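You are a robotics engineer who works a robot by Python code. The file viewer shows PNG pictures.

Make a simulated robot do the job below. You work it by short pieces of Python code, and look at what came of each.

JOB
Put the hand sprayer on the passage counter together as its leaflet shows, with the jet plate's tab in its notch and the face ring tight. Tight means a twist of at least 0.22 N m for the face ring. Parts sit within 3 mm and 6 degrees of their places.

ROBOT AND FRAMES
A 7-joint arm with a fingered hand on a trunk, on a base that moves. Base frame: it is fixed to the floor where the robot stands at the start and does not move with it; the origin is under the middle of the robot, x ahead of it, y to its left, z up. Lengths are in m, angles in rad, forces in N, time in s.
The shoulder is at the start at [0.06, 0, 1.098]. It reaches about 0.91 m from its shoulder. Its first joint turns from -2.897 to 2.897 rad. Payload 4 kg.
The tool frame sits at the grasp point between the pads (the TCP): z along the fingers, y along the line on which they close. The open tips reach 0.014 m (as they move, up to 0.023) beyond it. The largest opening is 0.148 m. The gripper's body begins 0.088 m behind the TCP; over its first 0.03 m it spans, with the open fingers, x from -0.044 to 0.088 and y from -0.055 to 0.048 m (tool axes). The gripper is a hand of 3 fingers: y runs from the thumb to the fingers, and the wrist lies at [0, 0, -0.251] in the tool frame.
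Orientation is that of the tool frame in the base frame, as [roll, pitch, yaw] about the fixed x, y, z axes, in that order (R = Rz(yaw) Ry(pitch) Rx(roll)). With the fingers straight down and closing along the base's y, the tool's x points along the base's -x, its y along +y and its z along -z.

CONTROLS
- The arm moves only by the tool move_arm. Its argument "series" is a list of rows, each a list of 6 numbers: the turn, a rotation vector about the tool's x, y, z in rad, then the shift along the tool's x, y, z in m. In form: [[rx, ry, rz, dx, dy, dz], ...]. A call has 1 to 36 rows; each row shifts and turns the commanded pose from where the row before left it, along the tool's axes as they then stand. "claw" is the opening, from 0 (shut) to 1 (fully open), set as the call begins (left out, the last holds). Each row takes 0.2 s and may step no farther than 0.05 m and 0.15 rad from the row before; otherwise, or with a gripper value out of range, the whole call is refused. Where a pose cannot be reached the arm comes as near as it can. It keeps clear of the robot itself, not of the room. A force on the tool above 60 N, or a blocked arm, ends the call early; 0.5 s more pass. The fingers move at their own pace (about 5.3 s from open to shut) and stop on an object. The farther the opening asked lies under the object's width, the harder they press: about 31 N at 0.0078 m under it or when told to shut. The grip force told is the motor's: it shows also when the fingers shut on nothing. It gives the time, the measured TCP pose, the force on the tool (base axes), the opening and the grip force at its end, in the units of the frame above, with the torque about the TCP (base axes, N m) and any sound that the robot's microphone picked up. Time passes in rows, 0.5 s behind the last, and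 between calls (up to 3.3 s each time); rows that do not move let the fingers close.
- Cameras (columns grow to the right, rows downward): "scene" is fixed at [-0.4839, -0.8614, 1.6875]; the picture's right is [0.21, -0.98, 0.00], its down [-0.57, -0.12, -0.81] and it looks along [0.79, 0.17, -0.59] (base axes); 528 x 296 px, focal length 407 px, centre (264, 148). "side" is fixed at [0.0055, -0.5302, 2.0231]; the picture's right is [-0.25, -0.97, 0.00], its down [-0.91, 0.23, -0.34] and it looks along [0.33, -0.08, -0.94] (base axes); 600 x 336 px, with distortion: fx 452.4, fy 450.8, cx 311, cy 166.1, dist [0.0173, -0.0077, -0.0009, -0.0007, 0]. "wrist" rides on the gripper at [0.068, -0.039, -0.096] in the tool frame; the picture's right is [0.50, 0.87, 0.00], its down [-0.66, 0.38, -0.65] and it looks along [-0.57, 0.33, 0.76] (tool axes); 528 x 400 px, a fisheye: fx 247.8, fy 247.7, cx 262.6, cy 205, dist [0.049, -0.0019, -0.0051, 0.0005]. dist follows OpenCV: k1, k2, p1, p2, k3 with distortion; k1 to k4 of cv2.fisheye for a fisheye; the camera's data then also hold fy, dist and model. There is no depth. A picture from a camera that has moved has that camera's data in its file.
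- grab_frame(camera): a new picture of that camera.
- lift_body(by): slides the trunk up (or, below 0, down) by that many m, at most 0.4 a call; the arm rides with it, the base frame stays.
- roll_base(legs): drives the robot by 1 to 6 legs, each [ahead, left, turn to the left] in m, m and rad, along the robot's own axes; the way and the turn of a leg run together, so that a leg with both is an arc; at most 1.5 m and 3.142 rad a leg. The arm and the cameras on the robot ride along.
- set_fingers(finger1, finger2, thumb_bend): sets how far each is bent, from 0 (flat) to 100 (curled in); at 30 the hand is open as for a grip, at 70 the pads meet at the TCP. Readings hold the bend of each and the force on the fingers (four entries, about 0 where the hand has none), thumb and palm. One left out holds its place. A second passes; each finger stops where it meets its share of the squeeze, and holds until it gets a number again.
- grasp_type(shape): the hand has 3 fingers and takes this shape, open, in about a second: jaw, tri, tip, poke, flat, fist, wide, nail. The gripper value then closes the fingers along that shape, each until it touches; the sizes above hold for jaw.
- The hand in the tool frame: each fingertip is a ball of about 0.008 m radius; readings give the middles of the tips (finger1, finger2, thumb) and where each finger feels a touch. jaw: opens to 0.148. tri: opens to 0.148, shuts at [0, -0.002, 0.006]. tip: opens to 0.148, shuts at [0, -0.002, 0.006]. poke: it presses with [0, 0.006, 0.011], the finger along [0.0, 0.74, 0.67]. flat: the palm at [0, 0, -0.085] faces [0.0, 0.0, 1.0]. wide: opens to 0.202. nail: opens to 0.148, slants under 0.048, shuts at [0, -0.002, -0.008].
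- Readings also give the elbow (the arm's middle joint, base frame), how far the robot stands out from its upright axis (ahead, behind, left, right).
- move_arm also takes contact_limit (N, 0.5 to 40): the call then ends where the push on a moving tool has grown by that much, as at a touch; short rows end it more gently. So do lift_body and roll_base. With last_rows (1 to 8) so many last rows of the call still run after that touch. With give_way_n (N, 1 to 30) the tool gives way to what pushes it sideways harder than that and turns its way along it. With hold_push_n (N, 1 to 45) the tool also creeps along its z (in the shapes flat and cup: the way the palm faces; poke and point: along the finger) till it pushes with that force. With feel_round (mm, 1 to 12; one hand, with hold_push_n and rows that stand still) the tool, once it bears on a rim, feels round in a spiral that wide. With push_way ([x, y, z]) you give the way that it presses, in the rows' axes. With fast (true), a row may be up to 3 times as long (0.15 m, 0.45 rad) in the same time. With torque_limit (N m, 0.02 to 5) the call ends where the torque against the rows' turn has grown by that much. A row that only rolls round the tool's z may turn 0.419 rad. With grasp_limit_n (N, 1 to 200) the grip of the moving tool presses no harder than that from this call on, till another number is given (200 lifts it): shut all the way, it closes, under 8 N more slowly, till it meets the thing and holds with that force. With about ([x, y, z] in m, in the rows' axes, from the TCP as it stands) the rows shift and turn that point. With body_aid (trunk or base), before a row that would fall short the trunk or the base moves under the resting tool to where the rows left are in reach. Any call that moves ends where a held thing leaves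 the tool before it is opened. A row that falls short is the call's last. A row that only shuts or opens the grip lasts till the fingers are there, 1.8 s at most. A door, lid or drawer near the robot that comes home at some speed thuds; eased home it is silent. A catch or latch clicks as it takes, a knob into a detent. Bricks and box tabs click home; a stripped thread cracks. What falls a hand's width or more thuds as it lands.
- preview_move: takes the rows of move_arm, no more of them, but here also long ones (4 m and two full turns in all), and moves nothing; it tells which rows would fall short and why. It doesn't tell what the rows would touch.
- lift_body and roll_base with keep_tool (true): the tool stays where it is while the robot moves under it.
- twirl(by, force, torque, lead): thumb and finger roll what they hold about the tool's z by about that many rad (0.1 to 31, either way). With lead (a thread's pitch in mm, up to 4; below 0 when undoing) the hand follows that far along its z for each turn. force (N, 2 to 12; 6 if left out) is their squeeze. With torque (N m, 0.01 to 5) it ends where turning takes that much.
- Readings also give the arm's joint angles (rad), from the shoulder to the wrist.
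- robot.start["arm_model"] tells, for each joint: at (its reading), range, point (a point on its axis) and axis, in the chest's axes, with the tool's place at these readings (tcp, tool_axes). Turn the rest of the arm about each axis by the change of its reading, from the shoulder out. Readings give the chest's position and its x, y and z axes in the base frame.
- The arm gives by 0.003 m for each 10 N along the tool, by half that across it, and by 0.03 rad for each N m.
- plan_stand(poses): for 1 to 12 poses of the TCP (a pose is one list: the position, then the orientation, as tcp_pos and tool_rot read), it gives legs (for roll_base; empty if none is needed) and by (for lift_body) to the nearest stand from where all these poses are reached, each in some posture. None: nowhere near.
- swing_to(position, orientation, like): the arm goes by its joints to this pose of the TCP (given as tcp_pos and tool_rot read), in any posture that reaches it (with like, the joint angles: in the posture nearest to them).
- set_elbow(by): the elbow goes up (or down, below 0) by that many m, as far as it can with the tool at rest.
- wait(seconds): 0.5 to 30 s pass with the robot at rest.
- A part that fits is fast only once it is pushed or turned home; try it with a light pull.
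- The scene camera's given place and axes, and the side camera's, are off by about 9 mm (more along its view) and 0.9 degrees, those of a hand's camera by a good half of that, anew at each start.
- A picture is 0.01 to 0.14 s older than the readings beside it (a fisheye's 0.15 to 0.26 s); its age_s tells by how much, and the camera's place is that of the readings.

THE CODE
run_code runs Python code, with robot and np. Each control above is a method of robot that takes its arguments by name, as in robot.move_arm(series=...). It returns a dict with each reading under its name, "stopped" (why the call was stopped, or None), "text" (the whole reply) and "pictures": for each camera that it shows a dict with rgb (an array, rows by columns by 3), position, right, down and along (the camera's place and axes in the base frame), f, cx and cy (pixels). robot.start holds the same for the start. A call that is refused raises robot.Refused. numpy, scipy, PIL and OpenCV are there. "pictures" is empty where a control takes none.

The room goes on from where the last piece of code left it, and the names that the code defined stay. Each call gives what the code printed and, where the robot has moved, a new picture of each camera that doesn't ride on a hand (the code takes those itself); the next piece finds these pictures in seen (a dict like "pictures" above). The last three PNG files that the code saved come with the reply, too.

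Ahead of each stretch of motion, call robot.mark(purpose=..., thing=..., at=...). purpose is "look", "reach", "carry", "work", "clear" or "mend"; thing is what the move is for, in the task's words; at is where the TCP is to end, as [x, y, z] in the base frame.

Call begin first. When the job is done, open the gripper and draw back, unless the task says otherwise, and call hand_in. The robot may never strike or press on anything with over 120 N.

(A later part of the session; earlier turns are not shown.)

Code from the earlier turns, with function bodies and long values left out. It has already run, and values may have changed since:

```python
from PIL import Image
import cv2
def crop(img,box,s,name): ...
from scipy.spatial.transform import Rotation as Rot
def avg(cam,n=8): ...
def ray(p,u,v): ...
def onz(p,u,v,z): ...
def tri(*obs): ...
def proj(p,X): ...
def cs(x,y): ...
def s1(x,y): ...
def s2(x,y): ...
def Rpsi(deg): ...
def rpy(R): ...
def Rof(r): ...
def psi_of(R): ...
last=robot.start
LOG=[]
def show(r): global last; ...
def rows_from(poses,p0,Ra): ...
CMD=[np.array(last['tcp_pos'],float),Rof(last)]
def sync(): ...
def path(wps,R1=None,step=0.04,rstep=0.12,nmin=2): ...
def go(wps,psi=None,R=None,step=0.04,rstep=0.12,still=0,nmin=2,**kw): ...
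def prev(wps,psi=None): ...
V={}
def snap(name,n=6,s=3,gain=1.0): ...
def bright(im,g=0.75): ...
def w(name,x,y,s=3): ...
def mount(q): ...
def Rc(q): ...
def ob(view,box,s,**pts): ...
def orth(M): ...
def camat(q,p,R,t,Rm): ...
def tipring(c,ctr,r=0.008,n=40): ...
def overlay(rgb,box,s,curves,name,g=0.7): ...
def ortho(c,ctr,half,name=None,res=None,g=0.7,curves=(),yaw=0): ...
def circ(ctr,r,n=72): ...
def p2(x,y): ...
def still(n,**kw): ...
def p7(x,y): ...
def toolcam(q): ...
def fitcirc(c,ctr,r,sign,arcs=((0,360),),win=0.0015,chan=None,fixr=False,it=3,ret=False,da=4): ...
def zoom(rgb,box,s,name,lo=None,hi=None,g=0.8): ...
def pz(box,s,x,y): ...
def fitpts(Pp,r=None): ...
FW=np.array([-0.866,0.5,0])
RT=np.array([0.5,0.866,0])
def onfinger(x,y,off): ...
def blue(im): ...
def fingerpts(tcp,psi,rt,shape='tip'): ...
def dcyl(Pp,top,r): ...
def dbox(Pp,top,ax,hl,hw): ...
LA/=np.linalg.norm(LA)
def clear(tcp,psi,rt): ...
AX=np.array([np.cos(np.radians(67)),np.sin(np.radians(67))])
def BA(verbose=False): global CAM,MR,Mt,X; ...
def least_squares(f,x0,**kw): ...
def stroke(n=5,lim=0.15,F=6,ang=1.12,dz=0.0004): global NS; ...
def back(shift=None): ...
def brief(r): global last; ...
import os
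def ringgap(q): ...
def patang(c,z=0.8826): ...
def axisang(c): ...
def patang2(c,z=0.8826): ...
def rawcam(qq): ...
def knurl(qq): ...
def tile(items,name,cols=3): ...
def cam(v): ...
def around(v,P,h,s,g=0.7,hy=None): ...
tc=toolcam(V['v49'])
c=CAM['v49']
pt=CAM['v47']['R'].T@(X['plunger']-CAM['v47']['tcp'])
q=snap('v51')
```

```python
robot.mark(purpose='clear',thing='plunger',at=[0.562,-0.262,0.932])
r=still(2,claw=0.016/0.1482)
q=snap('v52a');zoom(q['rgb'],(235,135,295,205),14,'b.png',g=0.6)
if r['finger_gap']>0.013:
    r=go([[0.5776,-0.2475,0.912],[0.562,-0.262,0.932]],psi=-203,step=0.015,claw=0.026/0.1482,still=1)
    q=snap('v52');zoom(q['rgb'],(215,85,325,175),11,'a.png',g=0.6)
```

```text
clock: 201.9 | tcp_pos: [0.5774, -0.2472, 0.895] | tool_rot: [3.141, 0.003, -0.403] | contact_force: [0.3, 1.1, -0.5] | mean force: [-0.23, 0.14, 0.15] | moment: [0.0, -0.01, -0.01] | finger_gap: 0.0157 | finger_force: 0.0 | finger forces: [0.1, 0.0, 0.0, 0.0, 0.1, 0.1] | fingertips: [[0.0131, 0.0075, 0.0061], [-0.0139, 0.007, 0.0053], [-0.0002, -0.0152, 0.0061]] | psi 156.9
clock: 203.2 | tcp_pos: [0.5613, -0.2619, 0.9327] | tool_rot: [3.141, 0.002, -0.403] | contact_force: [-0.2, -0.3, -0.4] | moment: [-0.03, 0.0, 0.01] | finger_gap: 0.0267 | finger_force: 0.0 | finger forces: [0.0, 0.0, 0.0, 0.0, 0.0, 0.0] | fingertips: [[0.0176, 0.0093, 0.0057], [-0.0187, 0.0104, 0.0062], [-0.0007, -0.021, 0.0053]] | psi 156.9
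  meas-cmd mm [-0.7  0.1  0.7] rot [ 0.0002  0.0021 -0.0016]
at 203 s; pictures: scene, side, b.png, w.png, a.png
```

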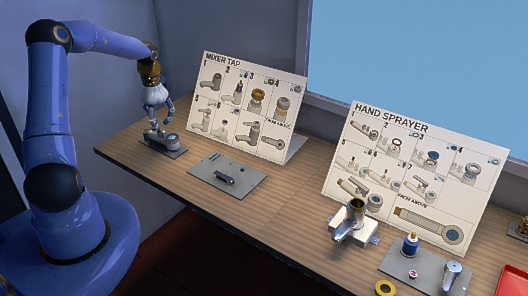

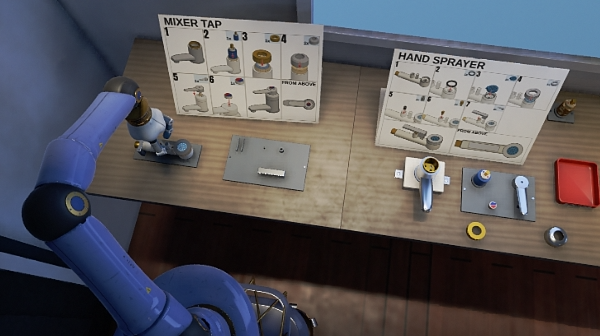

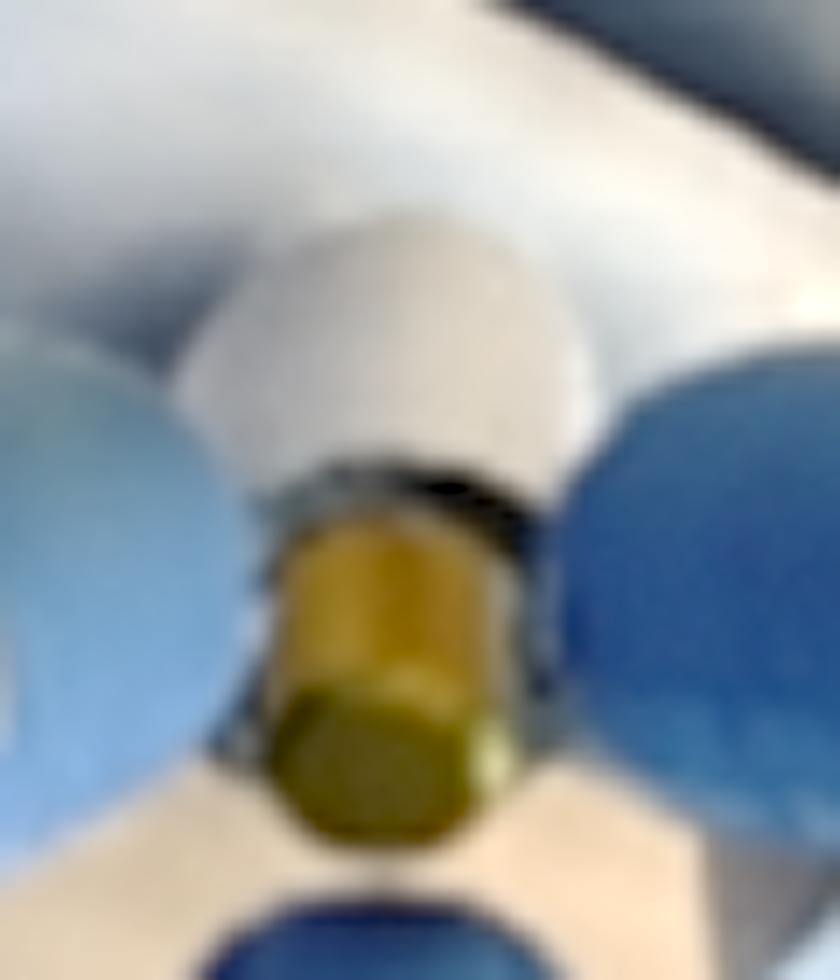

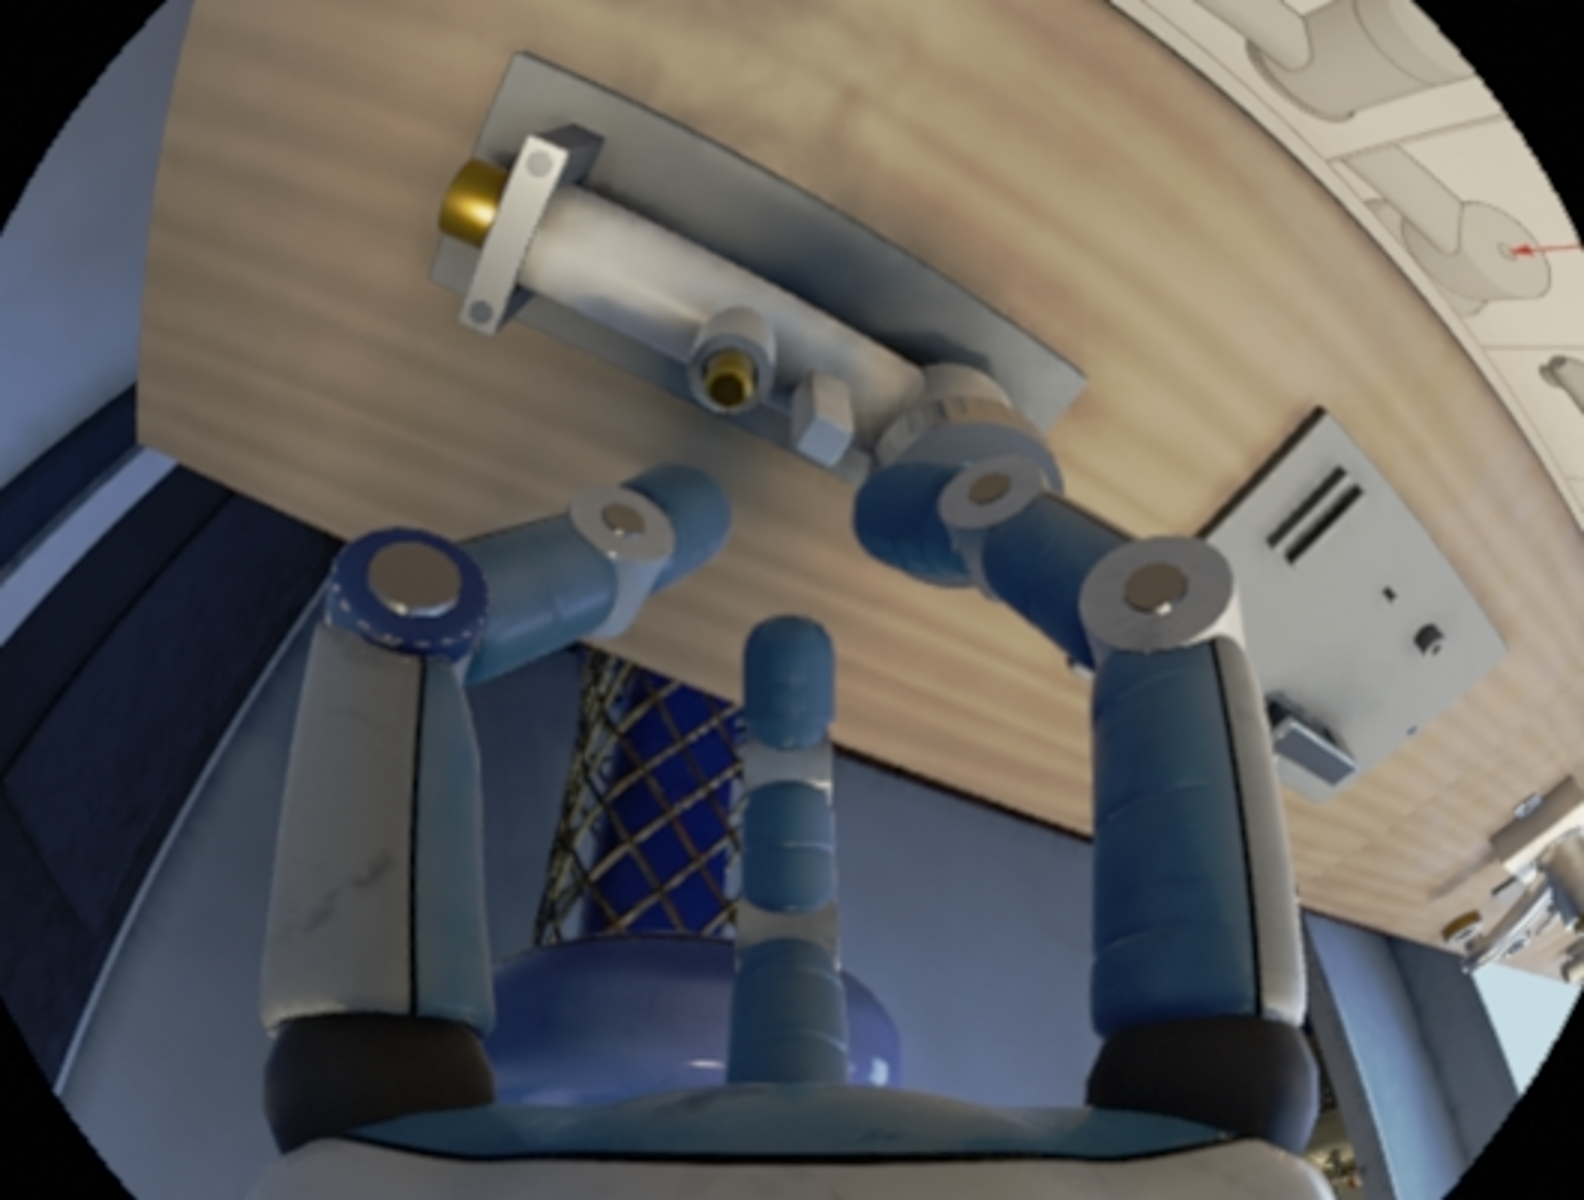

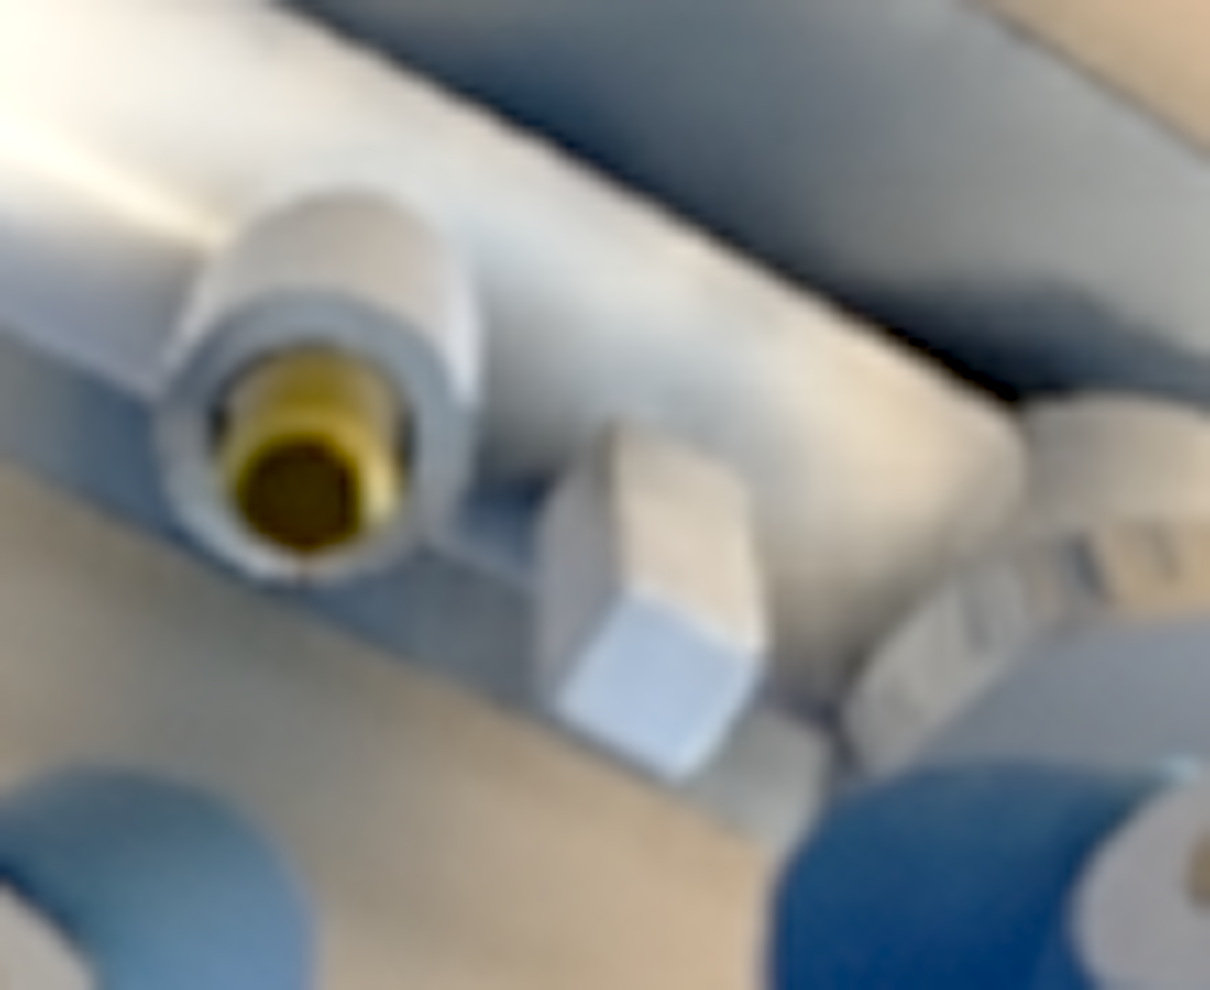

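```python
c=rawcam(V['v52'])
for k in ['po1','po2','po3','po4','post']: print(k,X[k].round(4),((proj(c,X[k])[0]+.5-[215,85])*11).round())
S2=avg('side',40);C2=avg('scene',40)
zoom(S2['rgb'],(370,110,540,172),9,'a.png',g=1.2)
zoom(C2['rgb'],(375,180,490,262),12,'b.png',g=1.2)
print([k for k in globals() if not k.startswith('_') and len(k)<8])
```

```text
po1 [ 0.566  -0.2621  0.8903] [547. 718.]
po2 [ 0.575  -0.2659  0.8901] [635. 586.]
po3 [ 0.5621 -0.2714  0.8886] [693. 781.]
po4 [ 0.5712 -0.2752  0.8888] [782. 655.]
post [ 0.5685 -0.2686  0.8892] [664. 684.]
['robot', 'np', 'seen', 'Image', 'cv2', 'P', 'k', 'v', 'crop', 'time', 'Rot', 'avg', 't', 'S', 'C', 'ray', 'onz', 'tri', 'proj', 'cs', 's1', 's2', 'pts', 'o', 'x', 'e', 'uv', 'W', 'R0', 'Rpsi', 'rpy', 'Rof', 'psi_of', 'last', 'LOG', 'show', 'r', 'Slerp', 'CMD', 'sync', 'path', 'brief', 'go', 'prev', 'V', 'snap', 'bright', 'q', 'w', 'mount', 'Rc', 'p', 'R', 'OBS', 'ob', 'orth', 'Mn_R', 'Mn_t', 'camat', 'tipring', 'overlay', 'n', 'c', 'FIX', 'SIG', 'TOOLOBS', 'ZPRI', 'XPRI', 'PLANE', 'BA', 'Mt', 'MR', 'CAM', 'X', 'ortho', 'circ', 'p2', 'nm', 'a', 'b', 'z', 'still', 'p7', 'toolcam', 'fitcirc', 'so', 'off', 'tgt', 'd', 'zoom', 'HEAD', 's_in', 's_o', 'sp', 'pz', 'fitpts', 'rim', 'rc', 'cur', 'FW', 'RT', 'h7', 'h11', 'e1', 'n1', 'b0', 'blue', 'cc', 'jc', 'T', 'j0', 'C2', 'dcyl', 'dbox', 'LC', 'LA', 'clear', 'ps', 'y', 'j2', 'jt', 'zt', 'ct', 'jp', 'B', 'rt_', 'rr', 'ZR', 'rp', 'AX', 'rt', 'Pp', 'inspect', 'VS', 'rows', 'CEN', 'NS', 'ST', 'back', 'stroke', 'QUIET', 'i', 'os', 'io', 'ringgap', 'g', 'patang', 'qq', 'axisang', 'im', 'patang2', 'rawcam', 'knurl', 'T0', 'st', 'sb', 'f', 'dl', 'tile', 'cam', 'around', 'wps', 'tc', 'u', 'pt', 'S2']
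at 203 s; pictures: a.png, b.png
```

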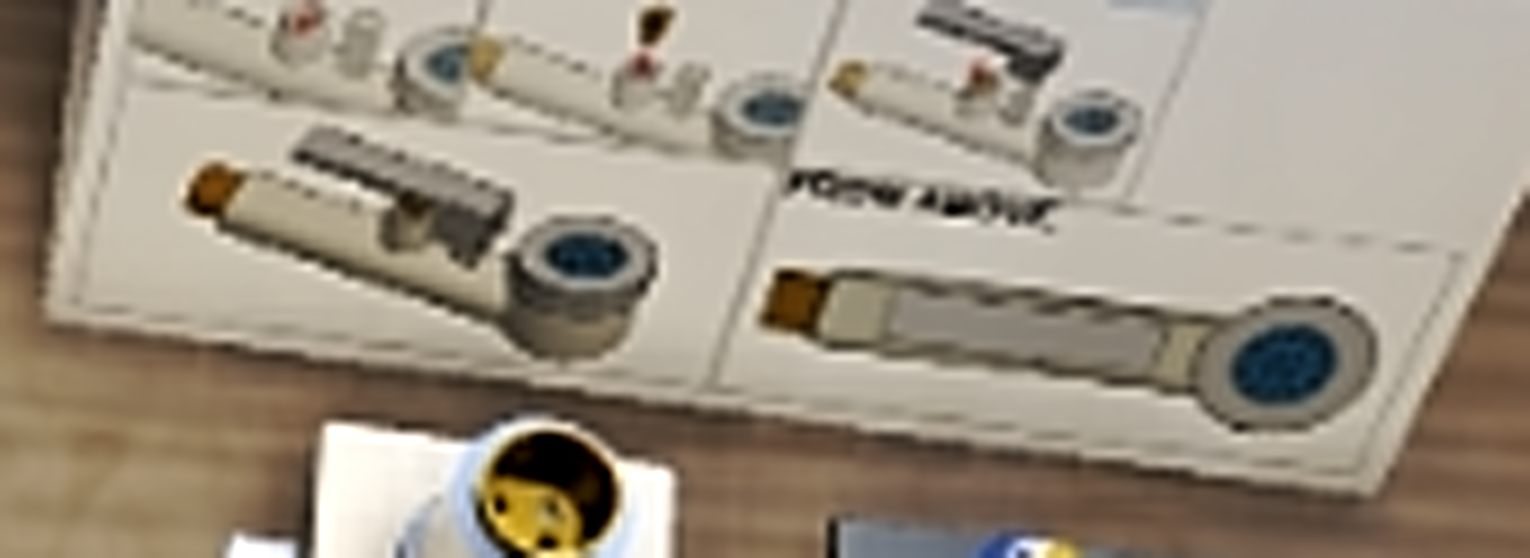

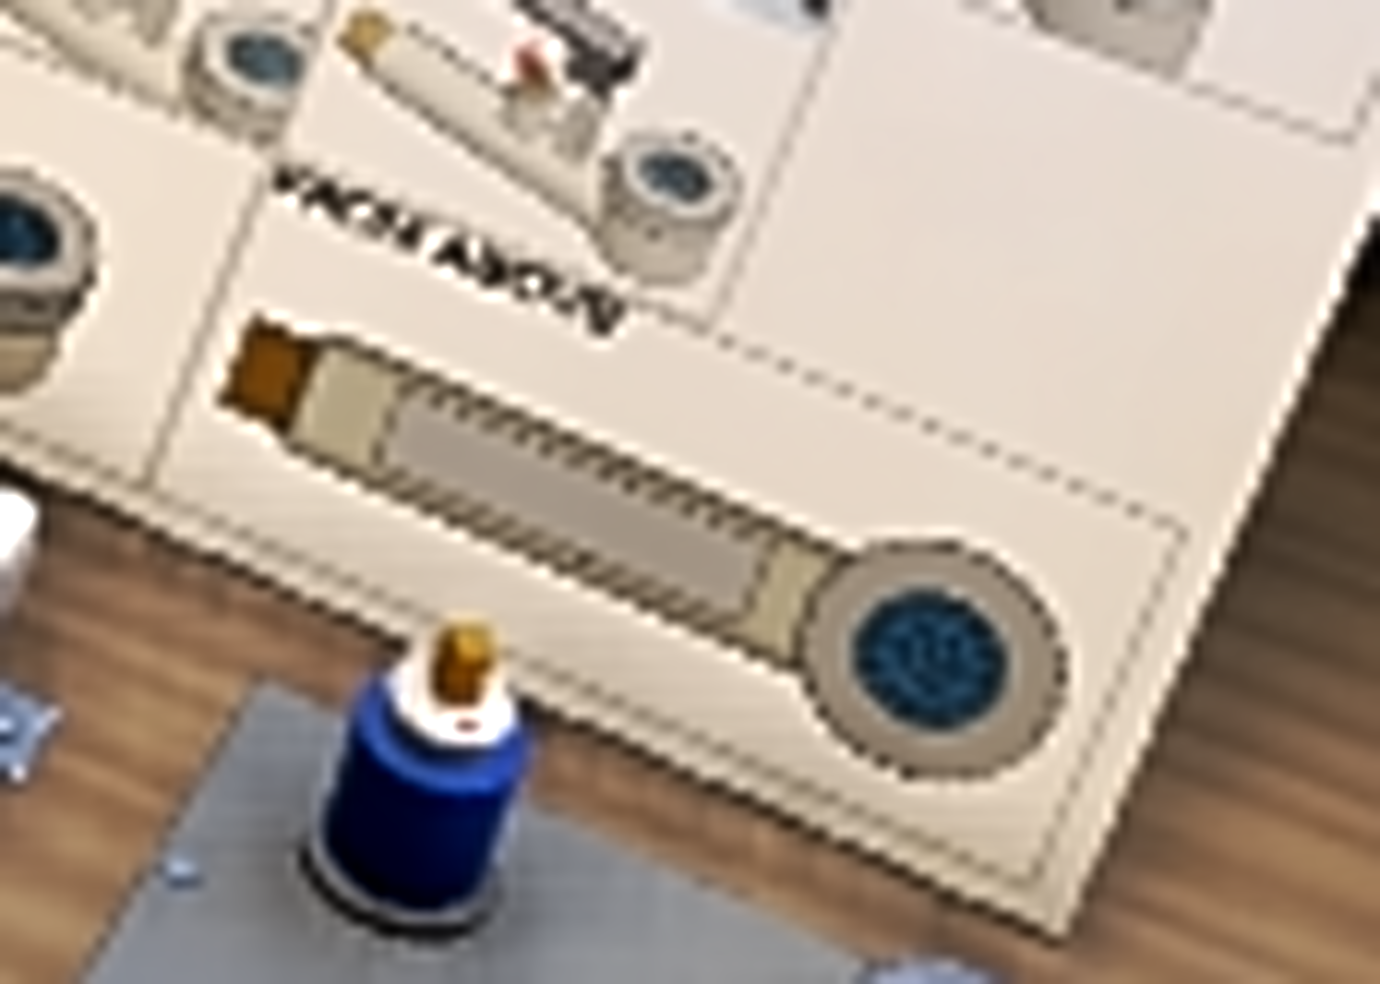

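```python
def rect(q,corn,box=(0,0,1,1),W=1500,asp=0.8):
    D=np.array([ray(q,*u)[1] for u in corn]);Rq=np.array([q['right'],q['down'],q['along']]);d=D@Rq.T
    m=d.mean(0);m/=np.linalg.norm(m);e1=np.cross([0,1,0],m);e1/=np.linalg.norm(e1);e2=np.cross(m,e1);E=np.array([e1,e2,m]);d=d@E.T
    H=cv2.getPerspectiveTransform(np.float32([[0,0],[1,0],[1,1],[0,1]]),np.float32(d[:,:2]/d[:,2:]))
    Hh=int(W*asp*(box[3]-box[1])/(box[2]-box[0]))
    xx,yy=np.meshgrid(np.linspace(box[0],box[2],W),np.linspace(box[1],box[3],Hh))
    g=np.stack([xx,yy,np.ones_like(xx)],-1)@H.T;g=g/g[...,2:]
    uv=proj(q,q['position']+g.reshape(-1,3)@E@Rq).reshape(Hh,W,2).astype(np.float32)
    return cv2.remap(q['rgb'].astype(np.float32),uv[...,0],uv[...,1],cv2.INTER_CUBIC).clip(0,255)
cc_=[pz((315,90),6,*p) for p in [(232,58),(1170,357),(890,1010),(37,622)]]
cs_=[pz((370,40),6,*p) for p in [(146,52),(1200,178),(916,750),(30,632)]]
A1=rect(C2,cc_,(0,.62,1,1));A2=rect(S2,cs_,(0,.62,1,1))
Image.fromarray(np.vstack([A1,A2,(A1+A2)/2]).astype(np.uint8)).save('a.png')
B1=rect(C2,cc_,(.48,.72,1,.96));B2=rect(S2,cs_,(.48,.72,1,.96))
Image.fromarray(np.vstack([B1,B2]).astype(np.uint8)).save('b.png')
ob('v52',(0,0),3,pl_bl=(518,51),pl_fl=(427,279),pl_br=(1087,379),cs_b=(538,164),cs_f=(480,313),scr_r=(1411,731))
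ob('v52',(215,85),11,bore=(313,438),po1=(548,712),po2=(635,590),po3=(680,784),po4=(767,655),post=(657,685))
BA()
c=CAM['v52']
for z in (.884,.885,.886,.887,.888): print(z,((onz(c,*pz((215,85),11,299,497),z)-X['bore'])*1e3).round(1))
for k in ['po1','po2','po3','po4','post','bore']: print(k,X[k].round(4))
```

```text
cost 366 810 mount [ 0.3 -1.1 -3.8  3.9  2.4 -7.3]
0.884 [-2.2  0.3  4.2]
0.885 [-1.8  0.3  5.2]
0.886 [-1.3  0.2  6.2]
0.887 [-0.9  0.2  7.2]
0.888 [-0.4  0.2  8.2]
po1 [ 0.566  -0.2621  0.89  ]
po2 [ 0.575  -0.2659  0.8903]
po3 [ 0.5622 -0.2712  0.889 ]
po4 [ 0.5712 -0.2749  0.8891]
post [ 0.5686 -0.2686  0.8893]
bore [ 0.5776 -0.247   0.8798]
at 203 s; pictures: a.png, b.png
```

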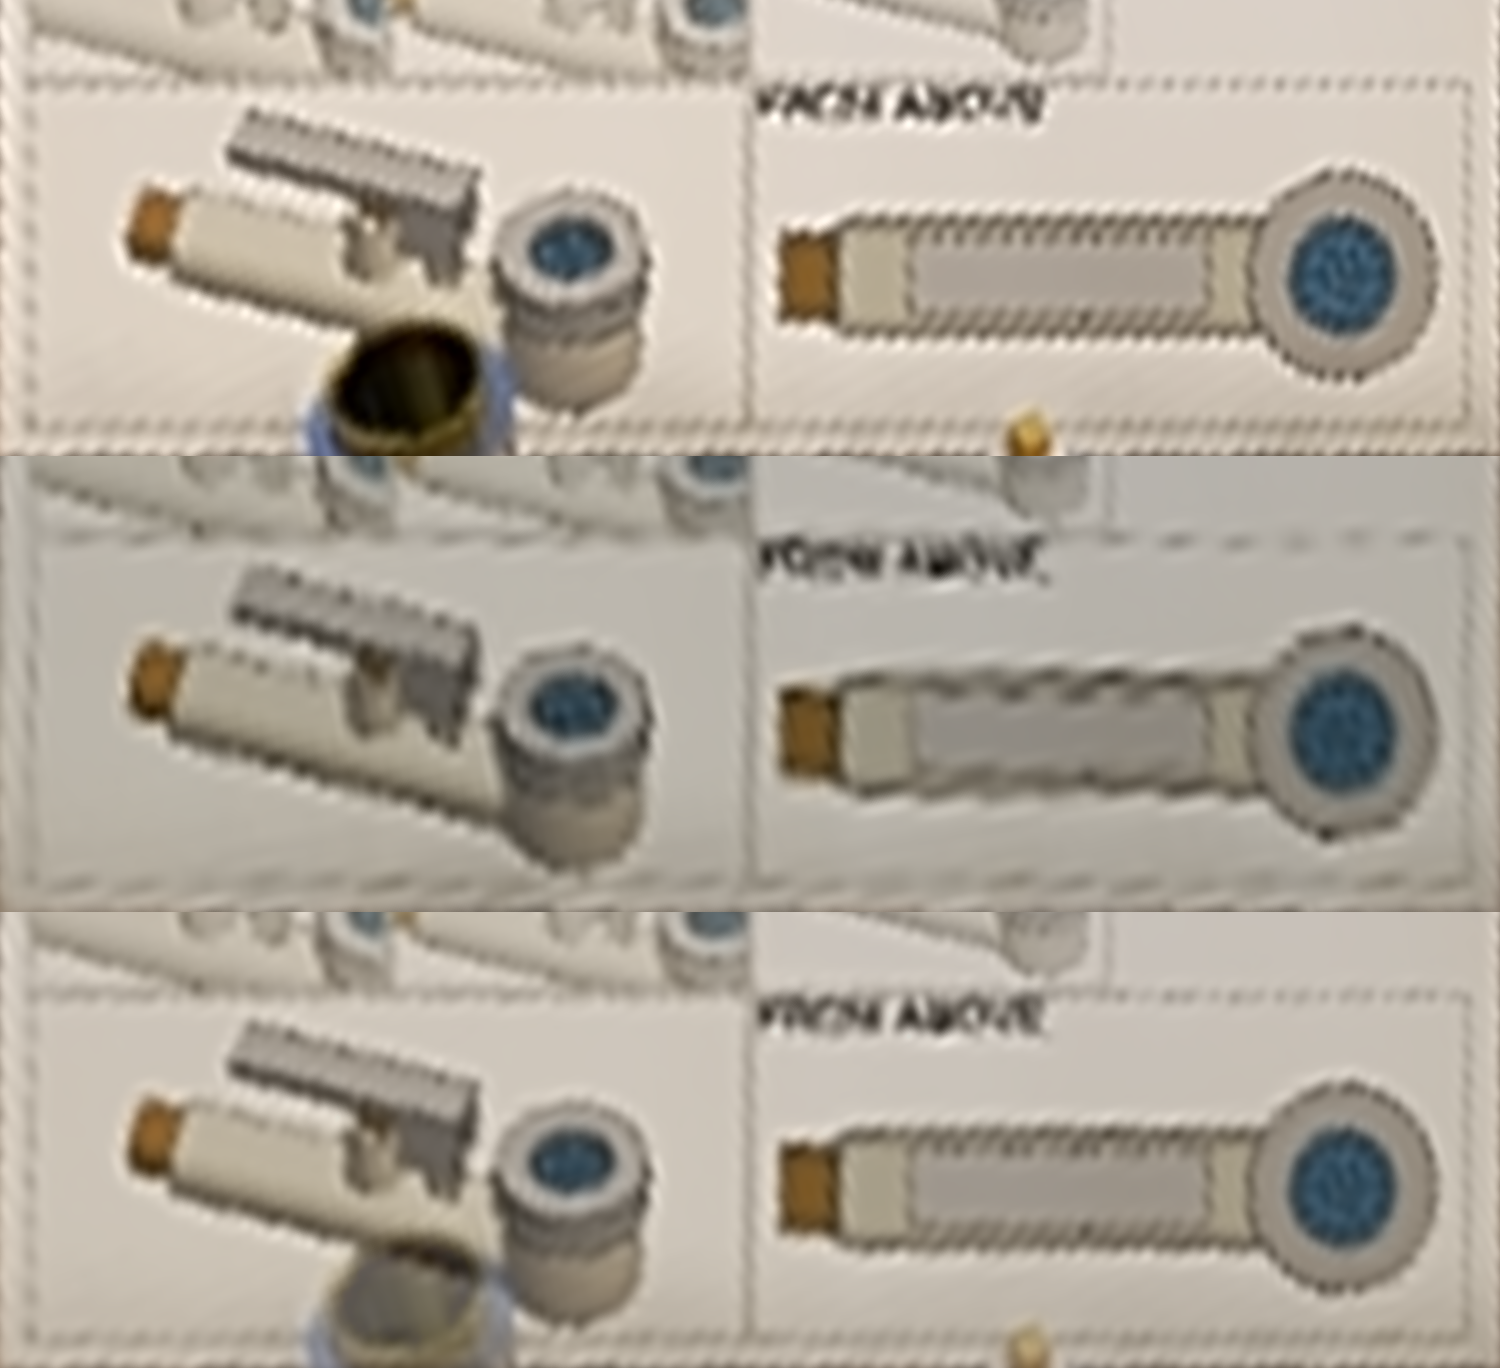

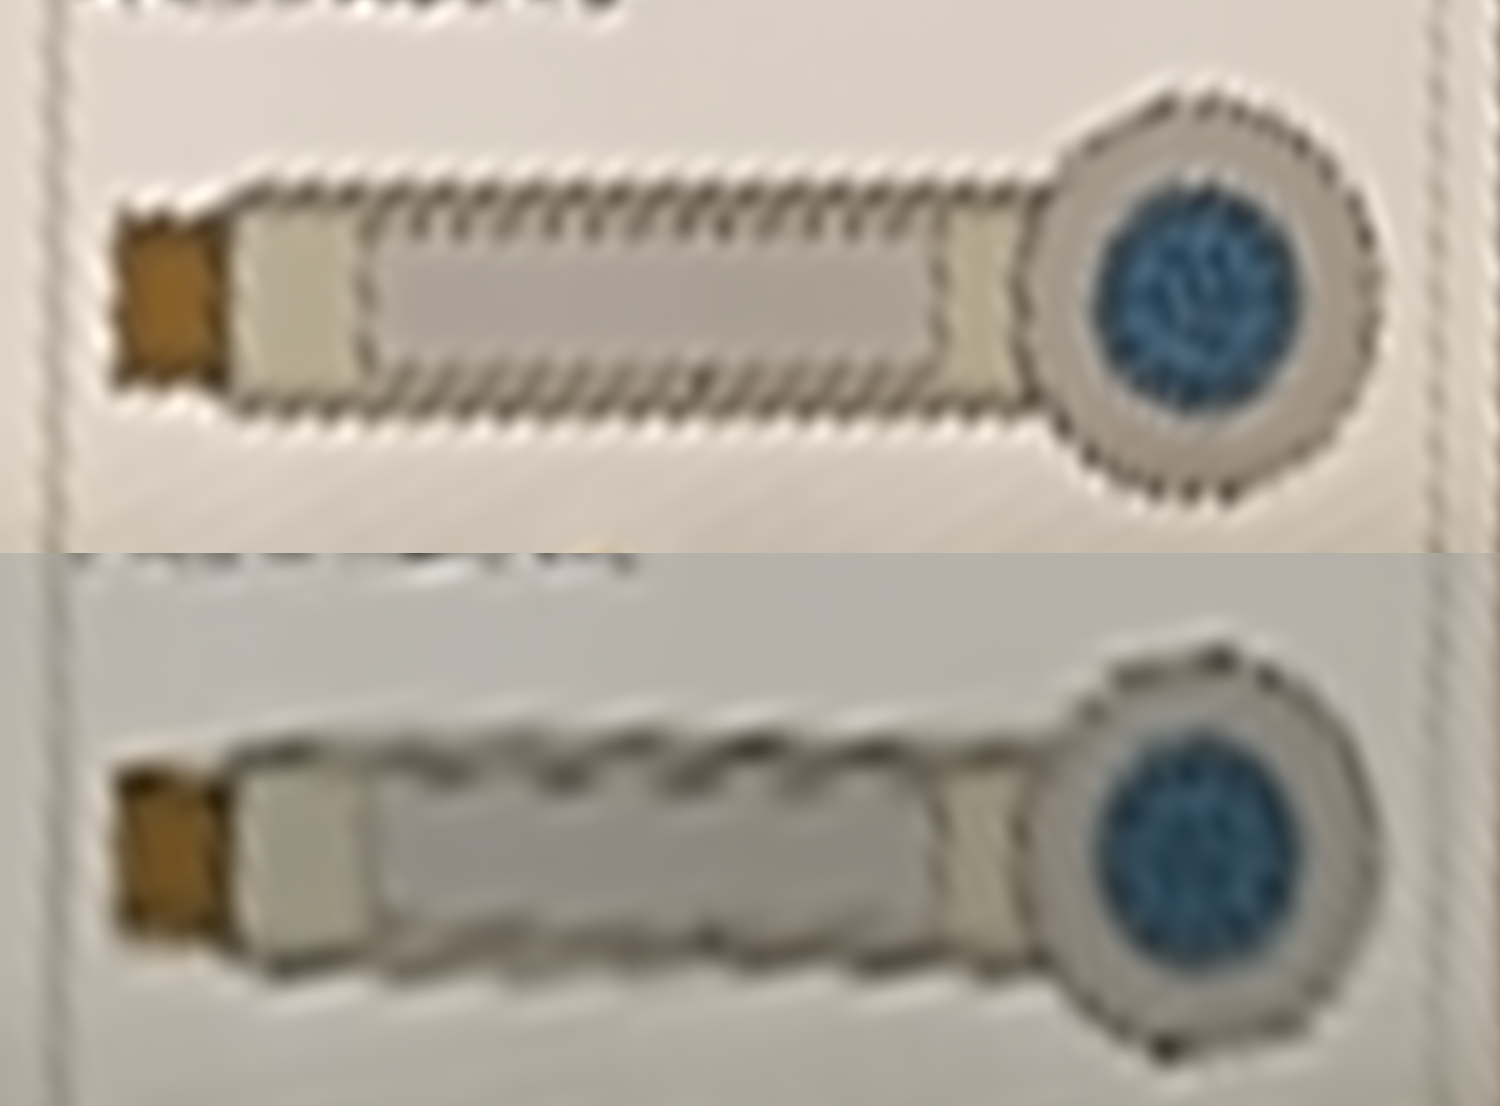

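```python
print(AX,LA)
E0=(X['lev_fr']+X['lev_br'])/2;E1=(X['lev_fl']+X['lev_bl'])/2
la=np.arctan2(*(E1-E0)[1::-1]);print(E0,E1,np.degrees(la),np.linalg.norm(E1-E0),np.linalg.norm(X['lev_fr']-X['lev_br']))
def levmodel(E,Rl,t=.004,cl=.019,ch=.016,w=.008,wi=.0055,L=.074):
    # E: middle of the top edge at the cheek end; Rl columns: along, left, up
    cv=[[[0,-w,0],[L,-w,0],[L,w,0],[0,w,0],[0,-w,0]],
        [[0,-w,0],[0,-w,-t-ch],[cl,-w,-t-ch],[cl,-w,-t],[L,-w,-t],[L,-w,0]],
        [[0,w,0],[0,w,-t-ch],[0,wi,-t-ch],[0,wi,-t],[0,-wi,-t],[0,-wi,-t-ch],[0,-w,-t-ch]],
        [[0,w,-t-ch],[cl,w,-t-ch],[cl,w,-t],[L,w,-t],[L,w,0]]]
    out=[]
    for c_ in cv:
        c_=np.array(c_,float);d=np.vstack([np.linspace(a,b,8) for a,b in zip(c_[:-1],c_[1:])]);out.append(E+d@Rl.T)
    return out
Rz=lambda a:Rot.from_euler('z',a).as_matrix()
ims=[]
for v in ['v47','v19','v16','v17']:
    c=cam(v);u=proj(c,E0+Rz(la)@[.012,0,-.008])[0].round().astype(int);box=(u[0]-28,u[1]-28,u[0]+28,u[1]+28)
    overlay(V[v]['rgb'],box,12,[proj(c,m) for m in levmodel(E0,Rz(la))[:3]],'t.png',g=0.6);ims.append(np.array(Image.open('t.png')))
os.remove('t.png');tile(ims,'a.png',2)
tile([around(v,E0+Rz(la)@[.012,0,-.008],28,12,g=.6) for v in ['v47','v19','v16','v17']],'b.png',2)
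```

```text
[0.39073113 0.92050485] [0.39042963 0.92063277]
[ 0.41770418 -0.56012566  0.85030972] [ 0.44679098 -0.49218566  0.84982937] 66.82303439031199 0.07390612968484479 0.016045660118103062
v47 (np.int64(194), np.int64(232), np.int64(250), np.int64(288))
v19 (np.int64(199), np.int64(234), np.int64(255), np.int64(290))
v16 (np.int64(289), np.int64(198), np.int64(345), np.int64(254))
v17 (np.int64(280), np.int64(234), np.int64(336), np.int64(290))
at 203 s; pictures: a.png, b.png
```

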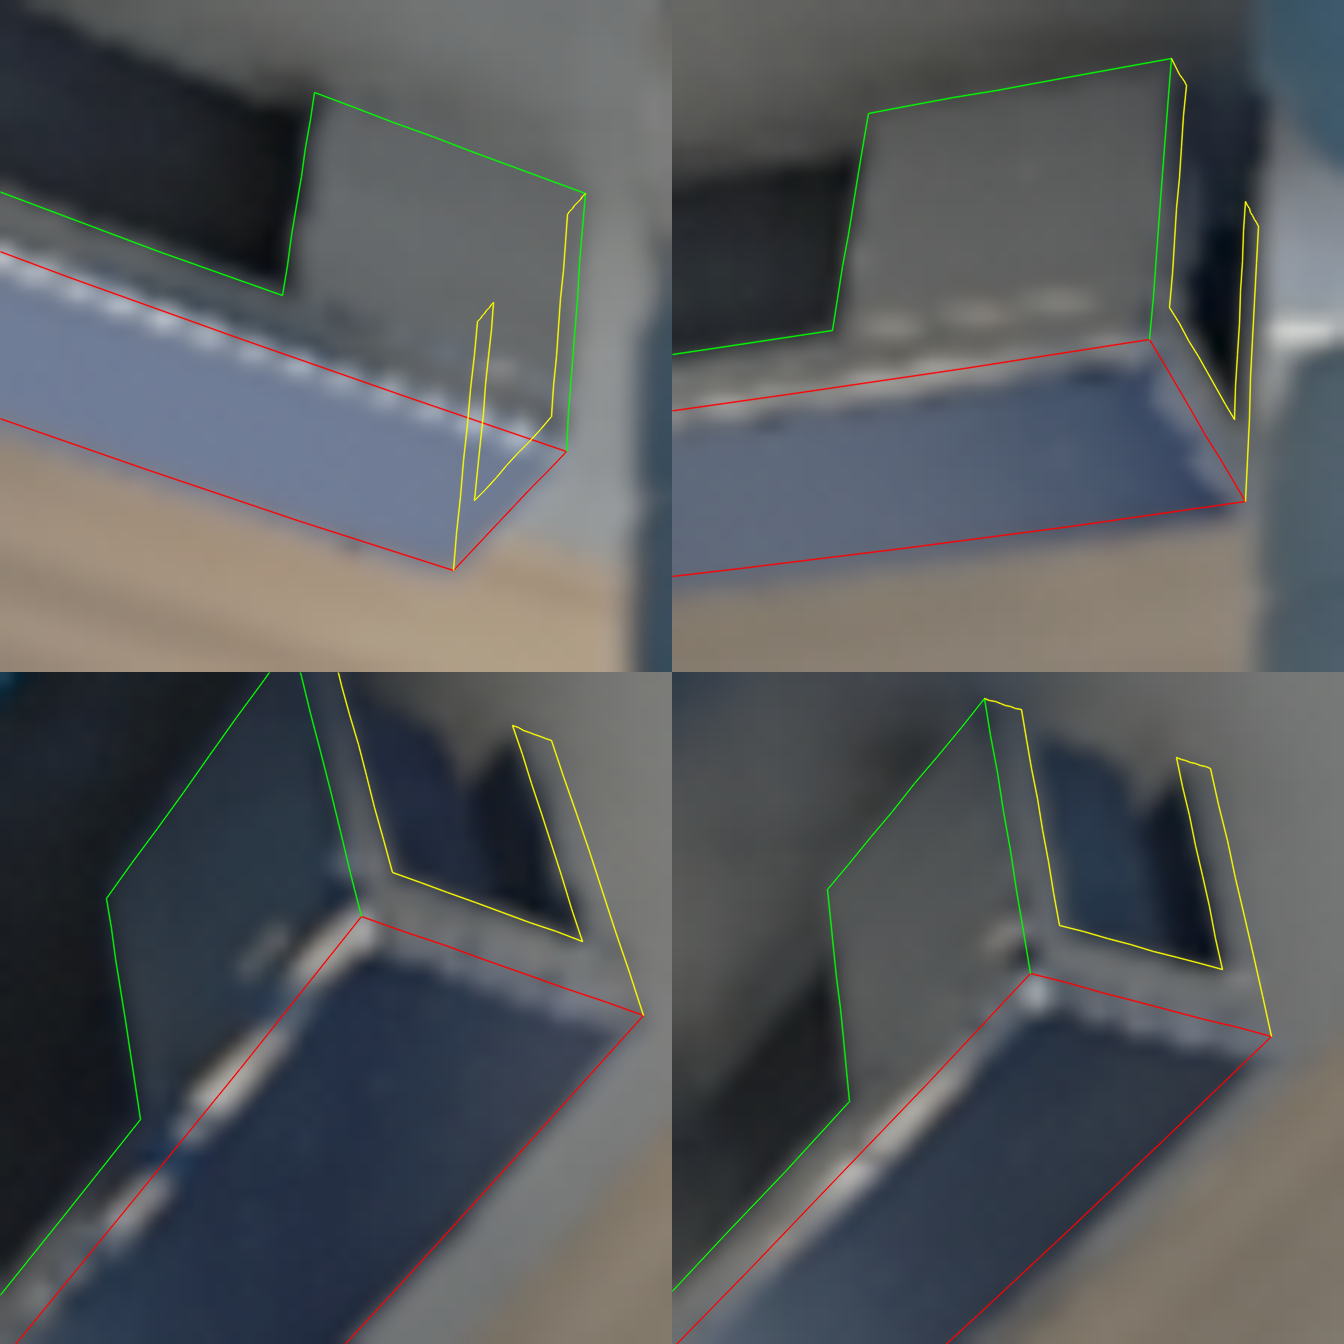

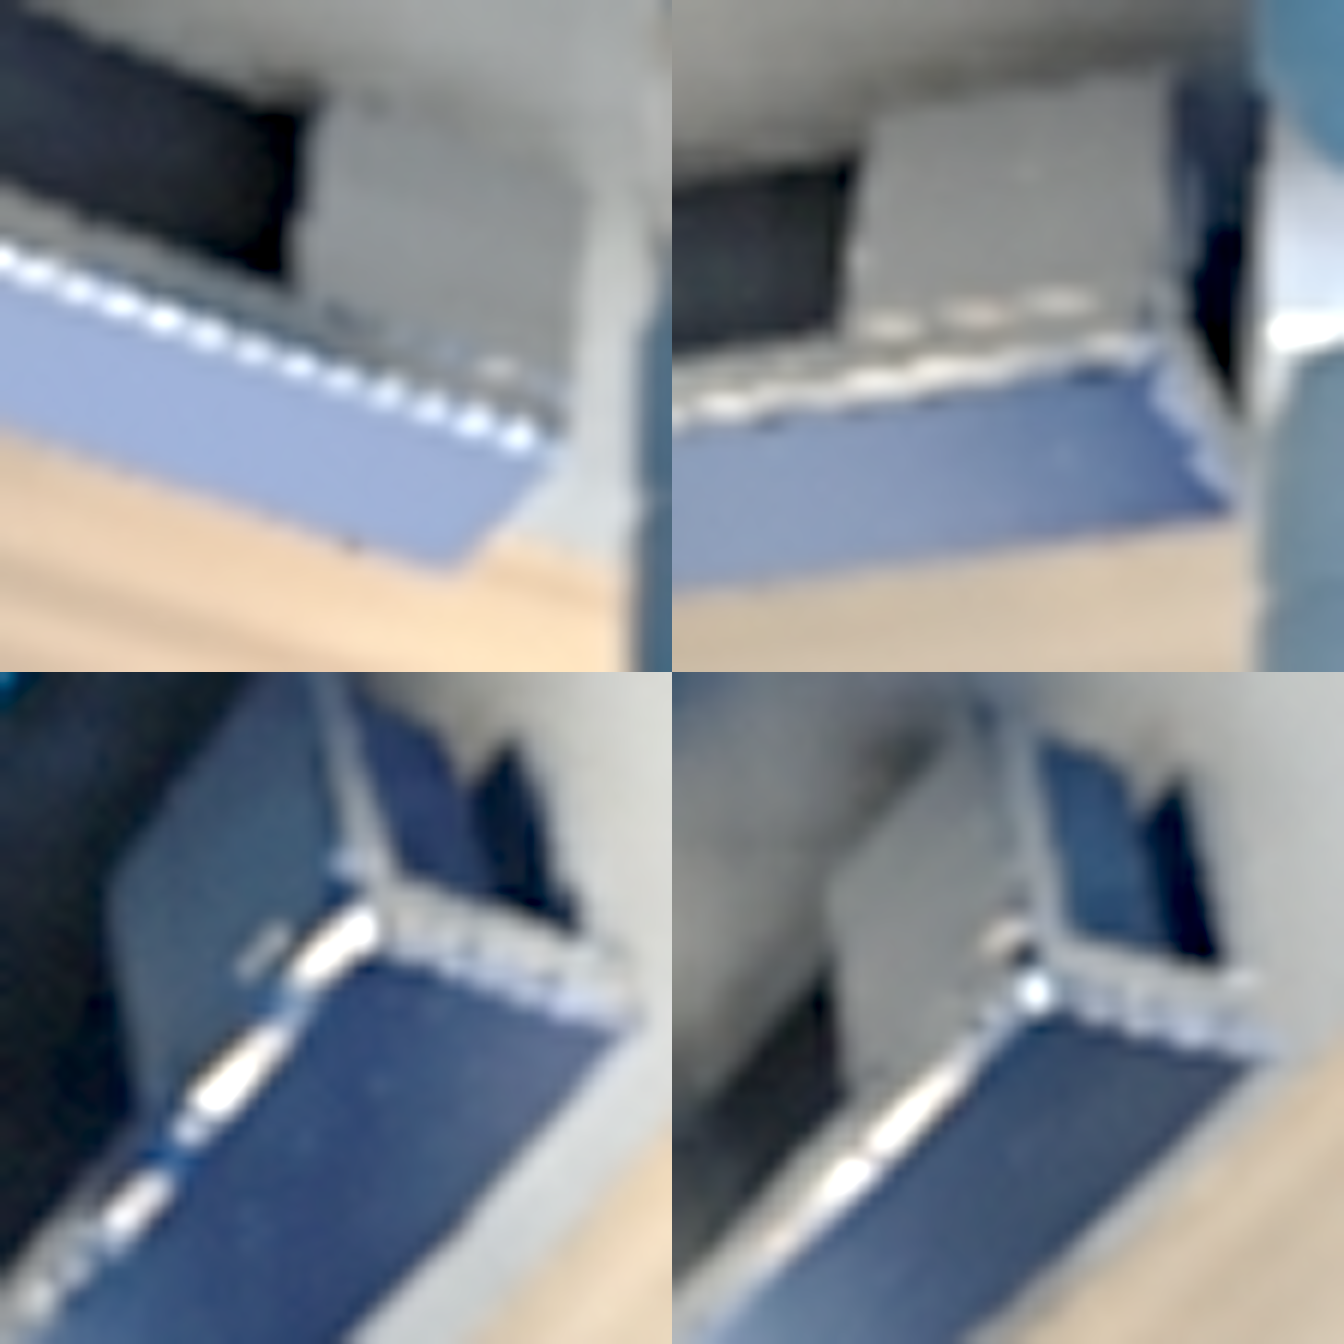

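```python
print(last.keys());print(last.get('joint_angles',last.get('joints')))
print([j['range'] for j in robot.start['arm_model']['joints']] if 'joints' in robot.start['arm_model'] else robot.start['arm_model'])
def prevseq(seq):
    save=[CMD[0].copy(),CMD[1].copy()];rows=[]
    for wps,psi in seq:
        ps=path(wps,Rpsi(psi),0.08,0.3);rows+=rows_from(ps,*CMD);CMD[0],CMD[1]=ps[-1]
    CMD[0],CMD[1]=save
    r=robot.preview_move(series=rows);print(len(rows),r['text'],[k for k in r]);return r
r=prevseq([([[0.43,-0.54,0.885]],67),([[0.43,-0.54,0.854]],67),([[0.44,-0.52,0.9],[0.571,-0.252,0.93]],67),([[0.571,-0.252,0.895]],67)])
for l in LOG:
    if 'tool_rot' in l and abs(psi_of(Rof(l))-60)<5: print({k:v for k,v in l.items() if 'joint' in k},l['tcp_pos']);break
```

```text
dict_keys(['stopped', 'text', 'clock', 'tcp_pos', 'tool_rot', 'contact_force', 'moment', 'finger_gap', 'finger_force', 'shape', 'bend', 'finger forces', 'fingertips', 'joint angles', 'elbow', "joints allow a turn about the tool's z of", 'trunk travel left (down, up)', 'robot x, y, heading', 'stands out', 'chest position', 'chest axes', 'pictures'])
None
{'at': [-0.02025, -0.53617, -1.07914, 2.09178, -0.47962, 1.35019, -2.45097], 'range': [[-2.86234, 2.86234], [-1.46608, 2.05949], [-2.56563, 2.56563], [0.03491, 2.56563], [-2.86234, 2.86234], [-2.00713, 2.00713], [-3.00197, 3.00197]], 'point': [[0.0601, 0.0, -0.1617], [0.0601, 0.0, 0.0002], [0.0085, -0.0011, 0.087], [-0.0963, -0.0354, 0.2984], [-0.0404, -0.1294, 0.3073], [0.0963, -0.2948, 0.2592], [0.0962, -0.2948, 0.1892]], 'axis': [[-0.0001, 0.0, -1.0], [-0.0203, 0.9998, 0.0], [-0.5106, -0.0104, 0.8598], [0.7482, 0.4873, 0.4502], [0.6216, -0.7521, -0.2188], [0.7708, 0.6371, -0.0001], [-0.0001, 0.0, -1.0]], 'slides': [False, False, False, False, False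, False, False], 'tcp': [0.0962, -0.2948, 0.0085], 'tool_axes': [[-1.0, 0.0, 0.0001], [0.0, 1.0, 0.0], [-0.0001, 0.0, -1.0]]}
17 every row is in reach
fingertips at the last pose, as now bent (base frame): [[0.554, -0.265, 0.89], [0.568, -0.232, 0.89], [0.59, -0.26, 0.89]] ['stopped', 'text', 'every row is in reach', 'fingertips at the last pose, as now bent (base frame)', 'pictures']
{'joint angles': [-0.449, 1.031, -1.045, 1.653, 0.995, 1.073, 2.365], "joints allow a turn about the tool's z of": [0.698, -6.283]} [0.4531, -0.5733, 0.8706]
at 203 s; pictures: scene, side
```

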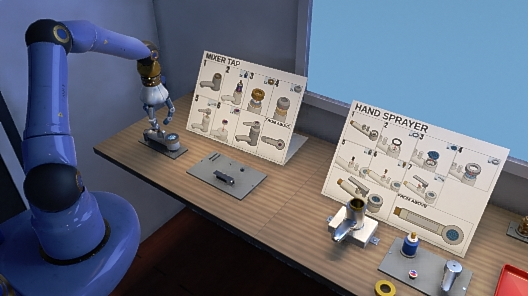

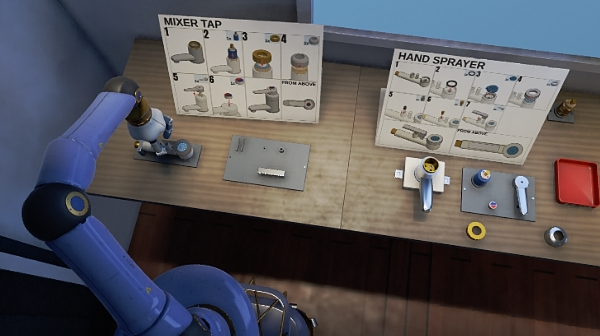

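```python
for l in LOG[-9:]: print(l['tcp_pos'],l['joint angles'],l["joints allow a turn about the tool's z of"],l['elbow'])
for p_ in (60,50,40): r=prevseq([([[0.571,-0.252,0.93]],p_),([[0.571,-0.252,0.895]],p_)])
```

```text
[0.4933, -0.5704, 0.8725] [-0.222, 0.899, -0.63, 1.492, 0.6, 0.955, 1.0] [2.269, -5.061] [0.3191, -0.3494, 1.2871]
[0.4947, -0.5699, 0.8527] [-0.211, 0.934, -0.609, 1.491, 0.616, 0.92, 0.991] [2.269, -5.061] [0.3247, -0.3553, 1.279]
[0.4946, -0.5699, 0.8529] [-0.211, 0.932, -0.611, 1.492, 0.618, 0.918, 0.991] [2.269, -5.061] [0.3247, -0.3553, 1.279]
[0.4941, -0.5708, 0.8688] [-0.22, 0.902, -0.623, 1.492, 0.6, 0.946, 1.002] [2.269, -5.061] [0.3198, -0.3499, 1.286]
[0.5749, -0.2473, 0.9094] [-0.88, 0.836, -0.665, 1.485, 0.567, 1.021, 1.655] [1.571, -5.585] [0.291, -0.1739, 1.304]
[0.5771, -0.2465, 0.9023] [-0.874, 0.848, -0.658, 1.484, 0.574, 1.011, 1.653] [1.571, -5.585] [0.2964, -0.1754, 1.2991]
[0.5774, -0.2472, 0.8951] [-0.867, 0.862, -0.649, 1.485, 0.581, 0.997, 1.648] [1.571, -5.585] [0.2995, -0.174, 1.2965]
[0.5774, -0.2472, 0.895] [-0.867, 0.862, -0.649, 1.485, 0.581, 0.995, 1.648] [1.571, -5.585] [0.2995, -0.174, 1.2965]
[0.5613, -0.2619, 0.9327] [-0.883, 0.761, -0.684, 1.552, 0.538, 1.026, 1.634] [1.571, -5.76] [0.2762, -0.1861, 1.3224]
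9 every row is in reach
fingertips at the last pose, as now bent (base frame): [[0.553, -0.263, 0.89], [0.571, -0.232, 0.89], [0.589, -0.263, 0.89]] ['stopped', 'text', 'every row is in reach', 'fingertips at the last pose, as now bent (base frame)', 'pictures']
10 would fall short: row 8, 9, 10 (row 8: joint 7 at its end (1 is at the shoulder); short by 0.003 m and 0.105 rad; another posture of the arm reaches the last pose; with body_aid the robot looks for a place from which the rows are in reach)
fingertips at the last pose, as now bent (base frame): [[0.551, -0.26, 0.89], [0.574, -0.232, 0.89], [0.587, -0.266, 0.89]] ['stopped', 'text', 'would fall short', 'fingertips at the last pose, as now bent (base frame)', 'pictures']
11 would fall short: row 8, 9, 10, 11 (row 8: joint 7 at its end (1 is at the shoulder); short by 0.001 m and 0.087 rad; another posture of the arm reaches the last pose; with body_aid the robot looks for a place from which the rows are in reach)
fingertips at the last pose, as now bent (base frame): [[0.55, -0.256, 0.89], [0.578, -0.233, 0.89], [0.584, -0.268, 0.889]] ['stopped', 'text', 'would fall short', 'fingertips at the last pose, as now bent (base frame)', 'pictures']
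at 203 s; pictures: scene, side
```

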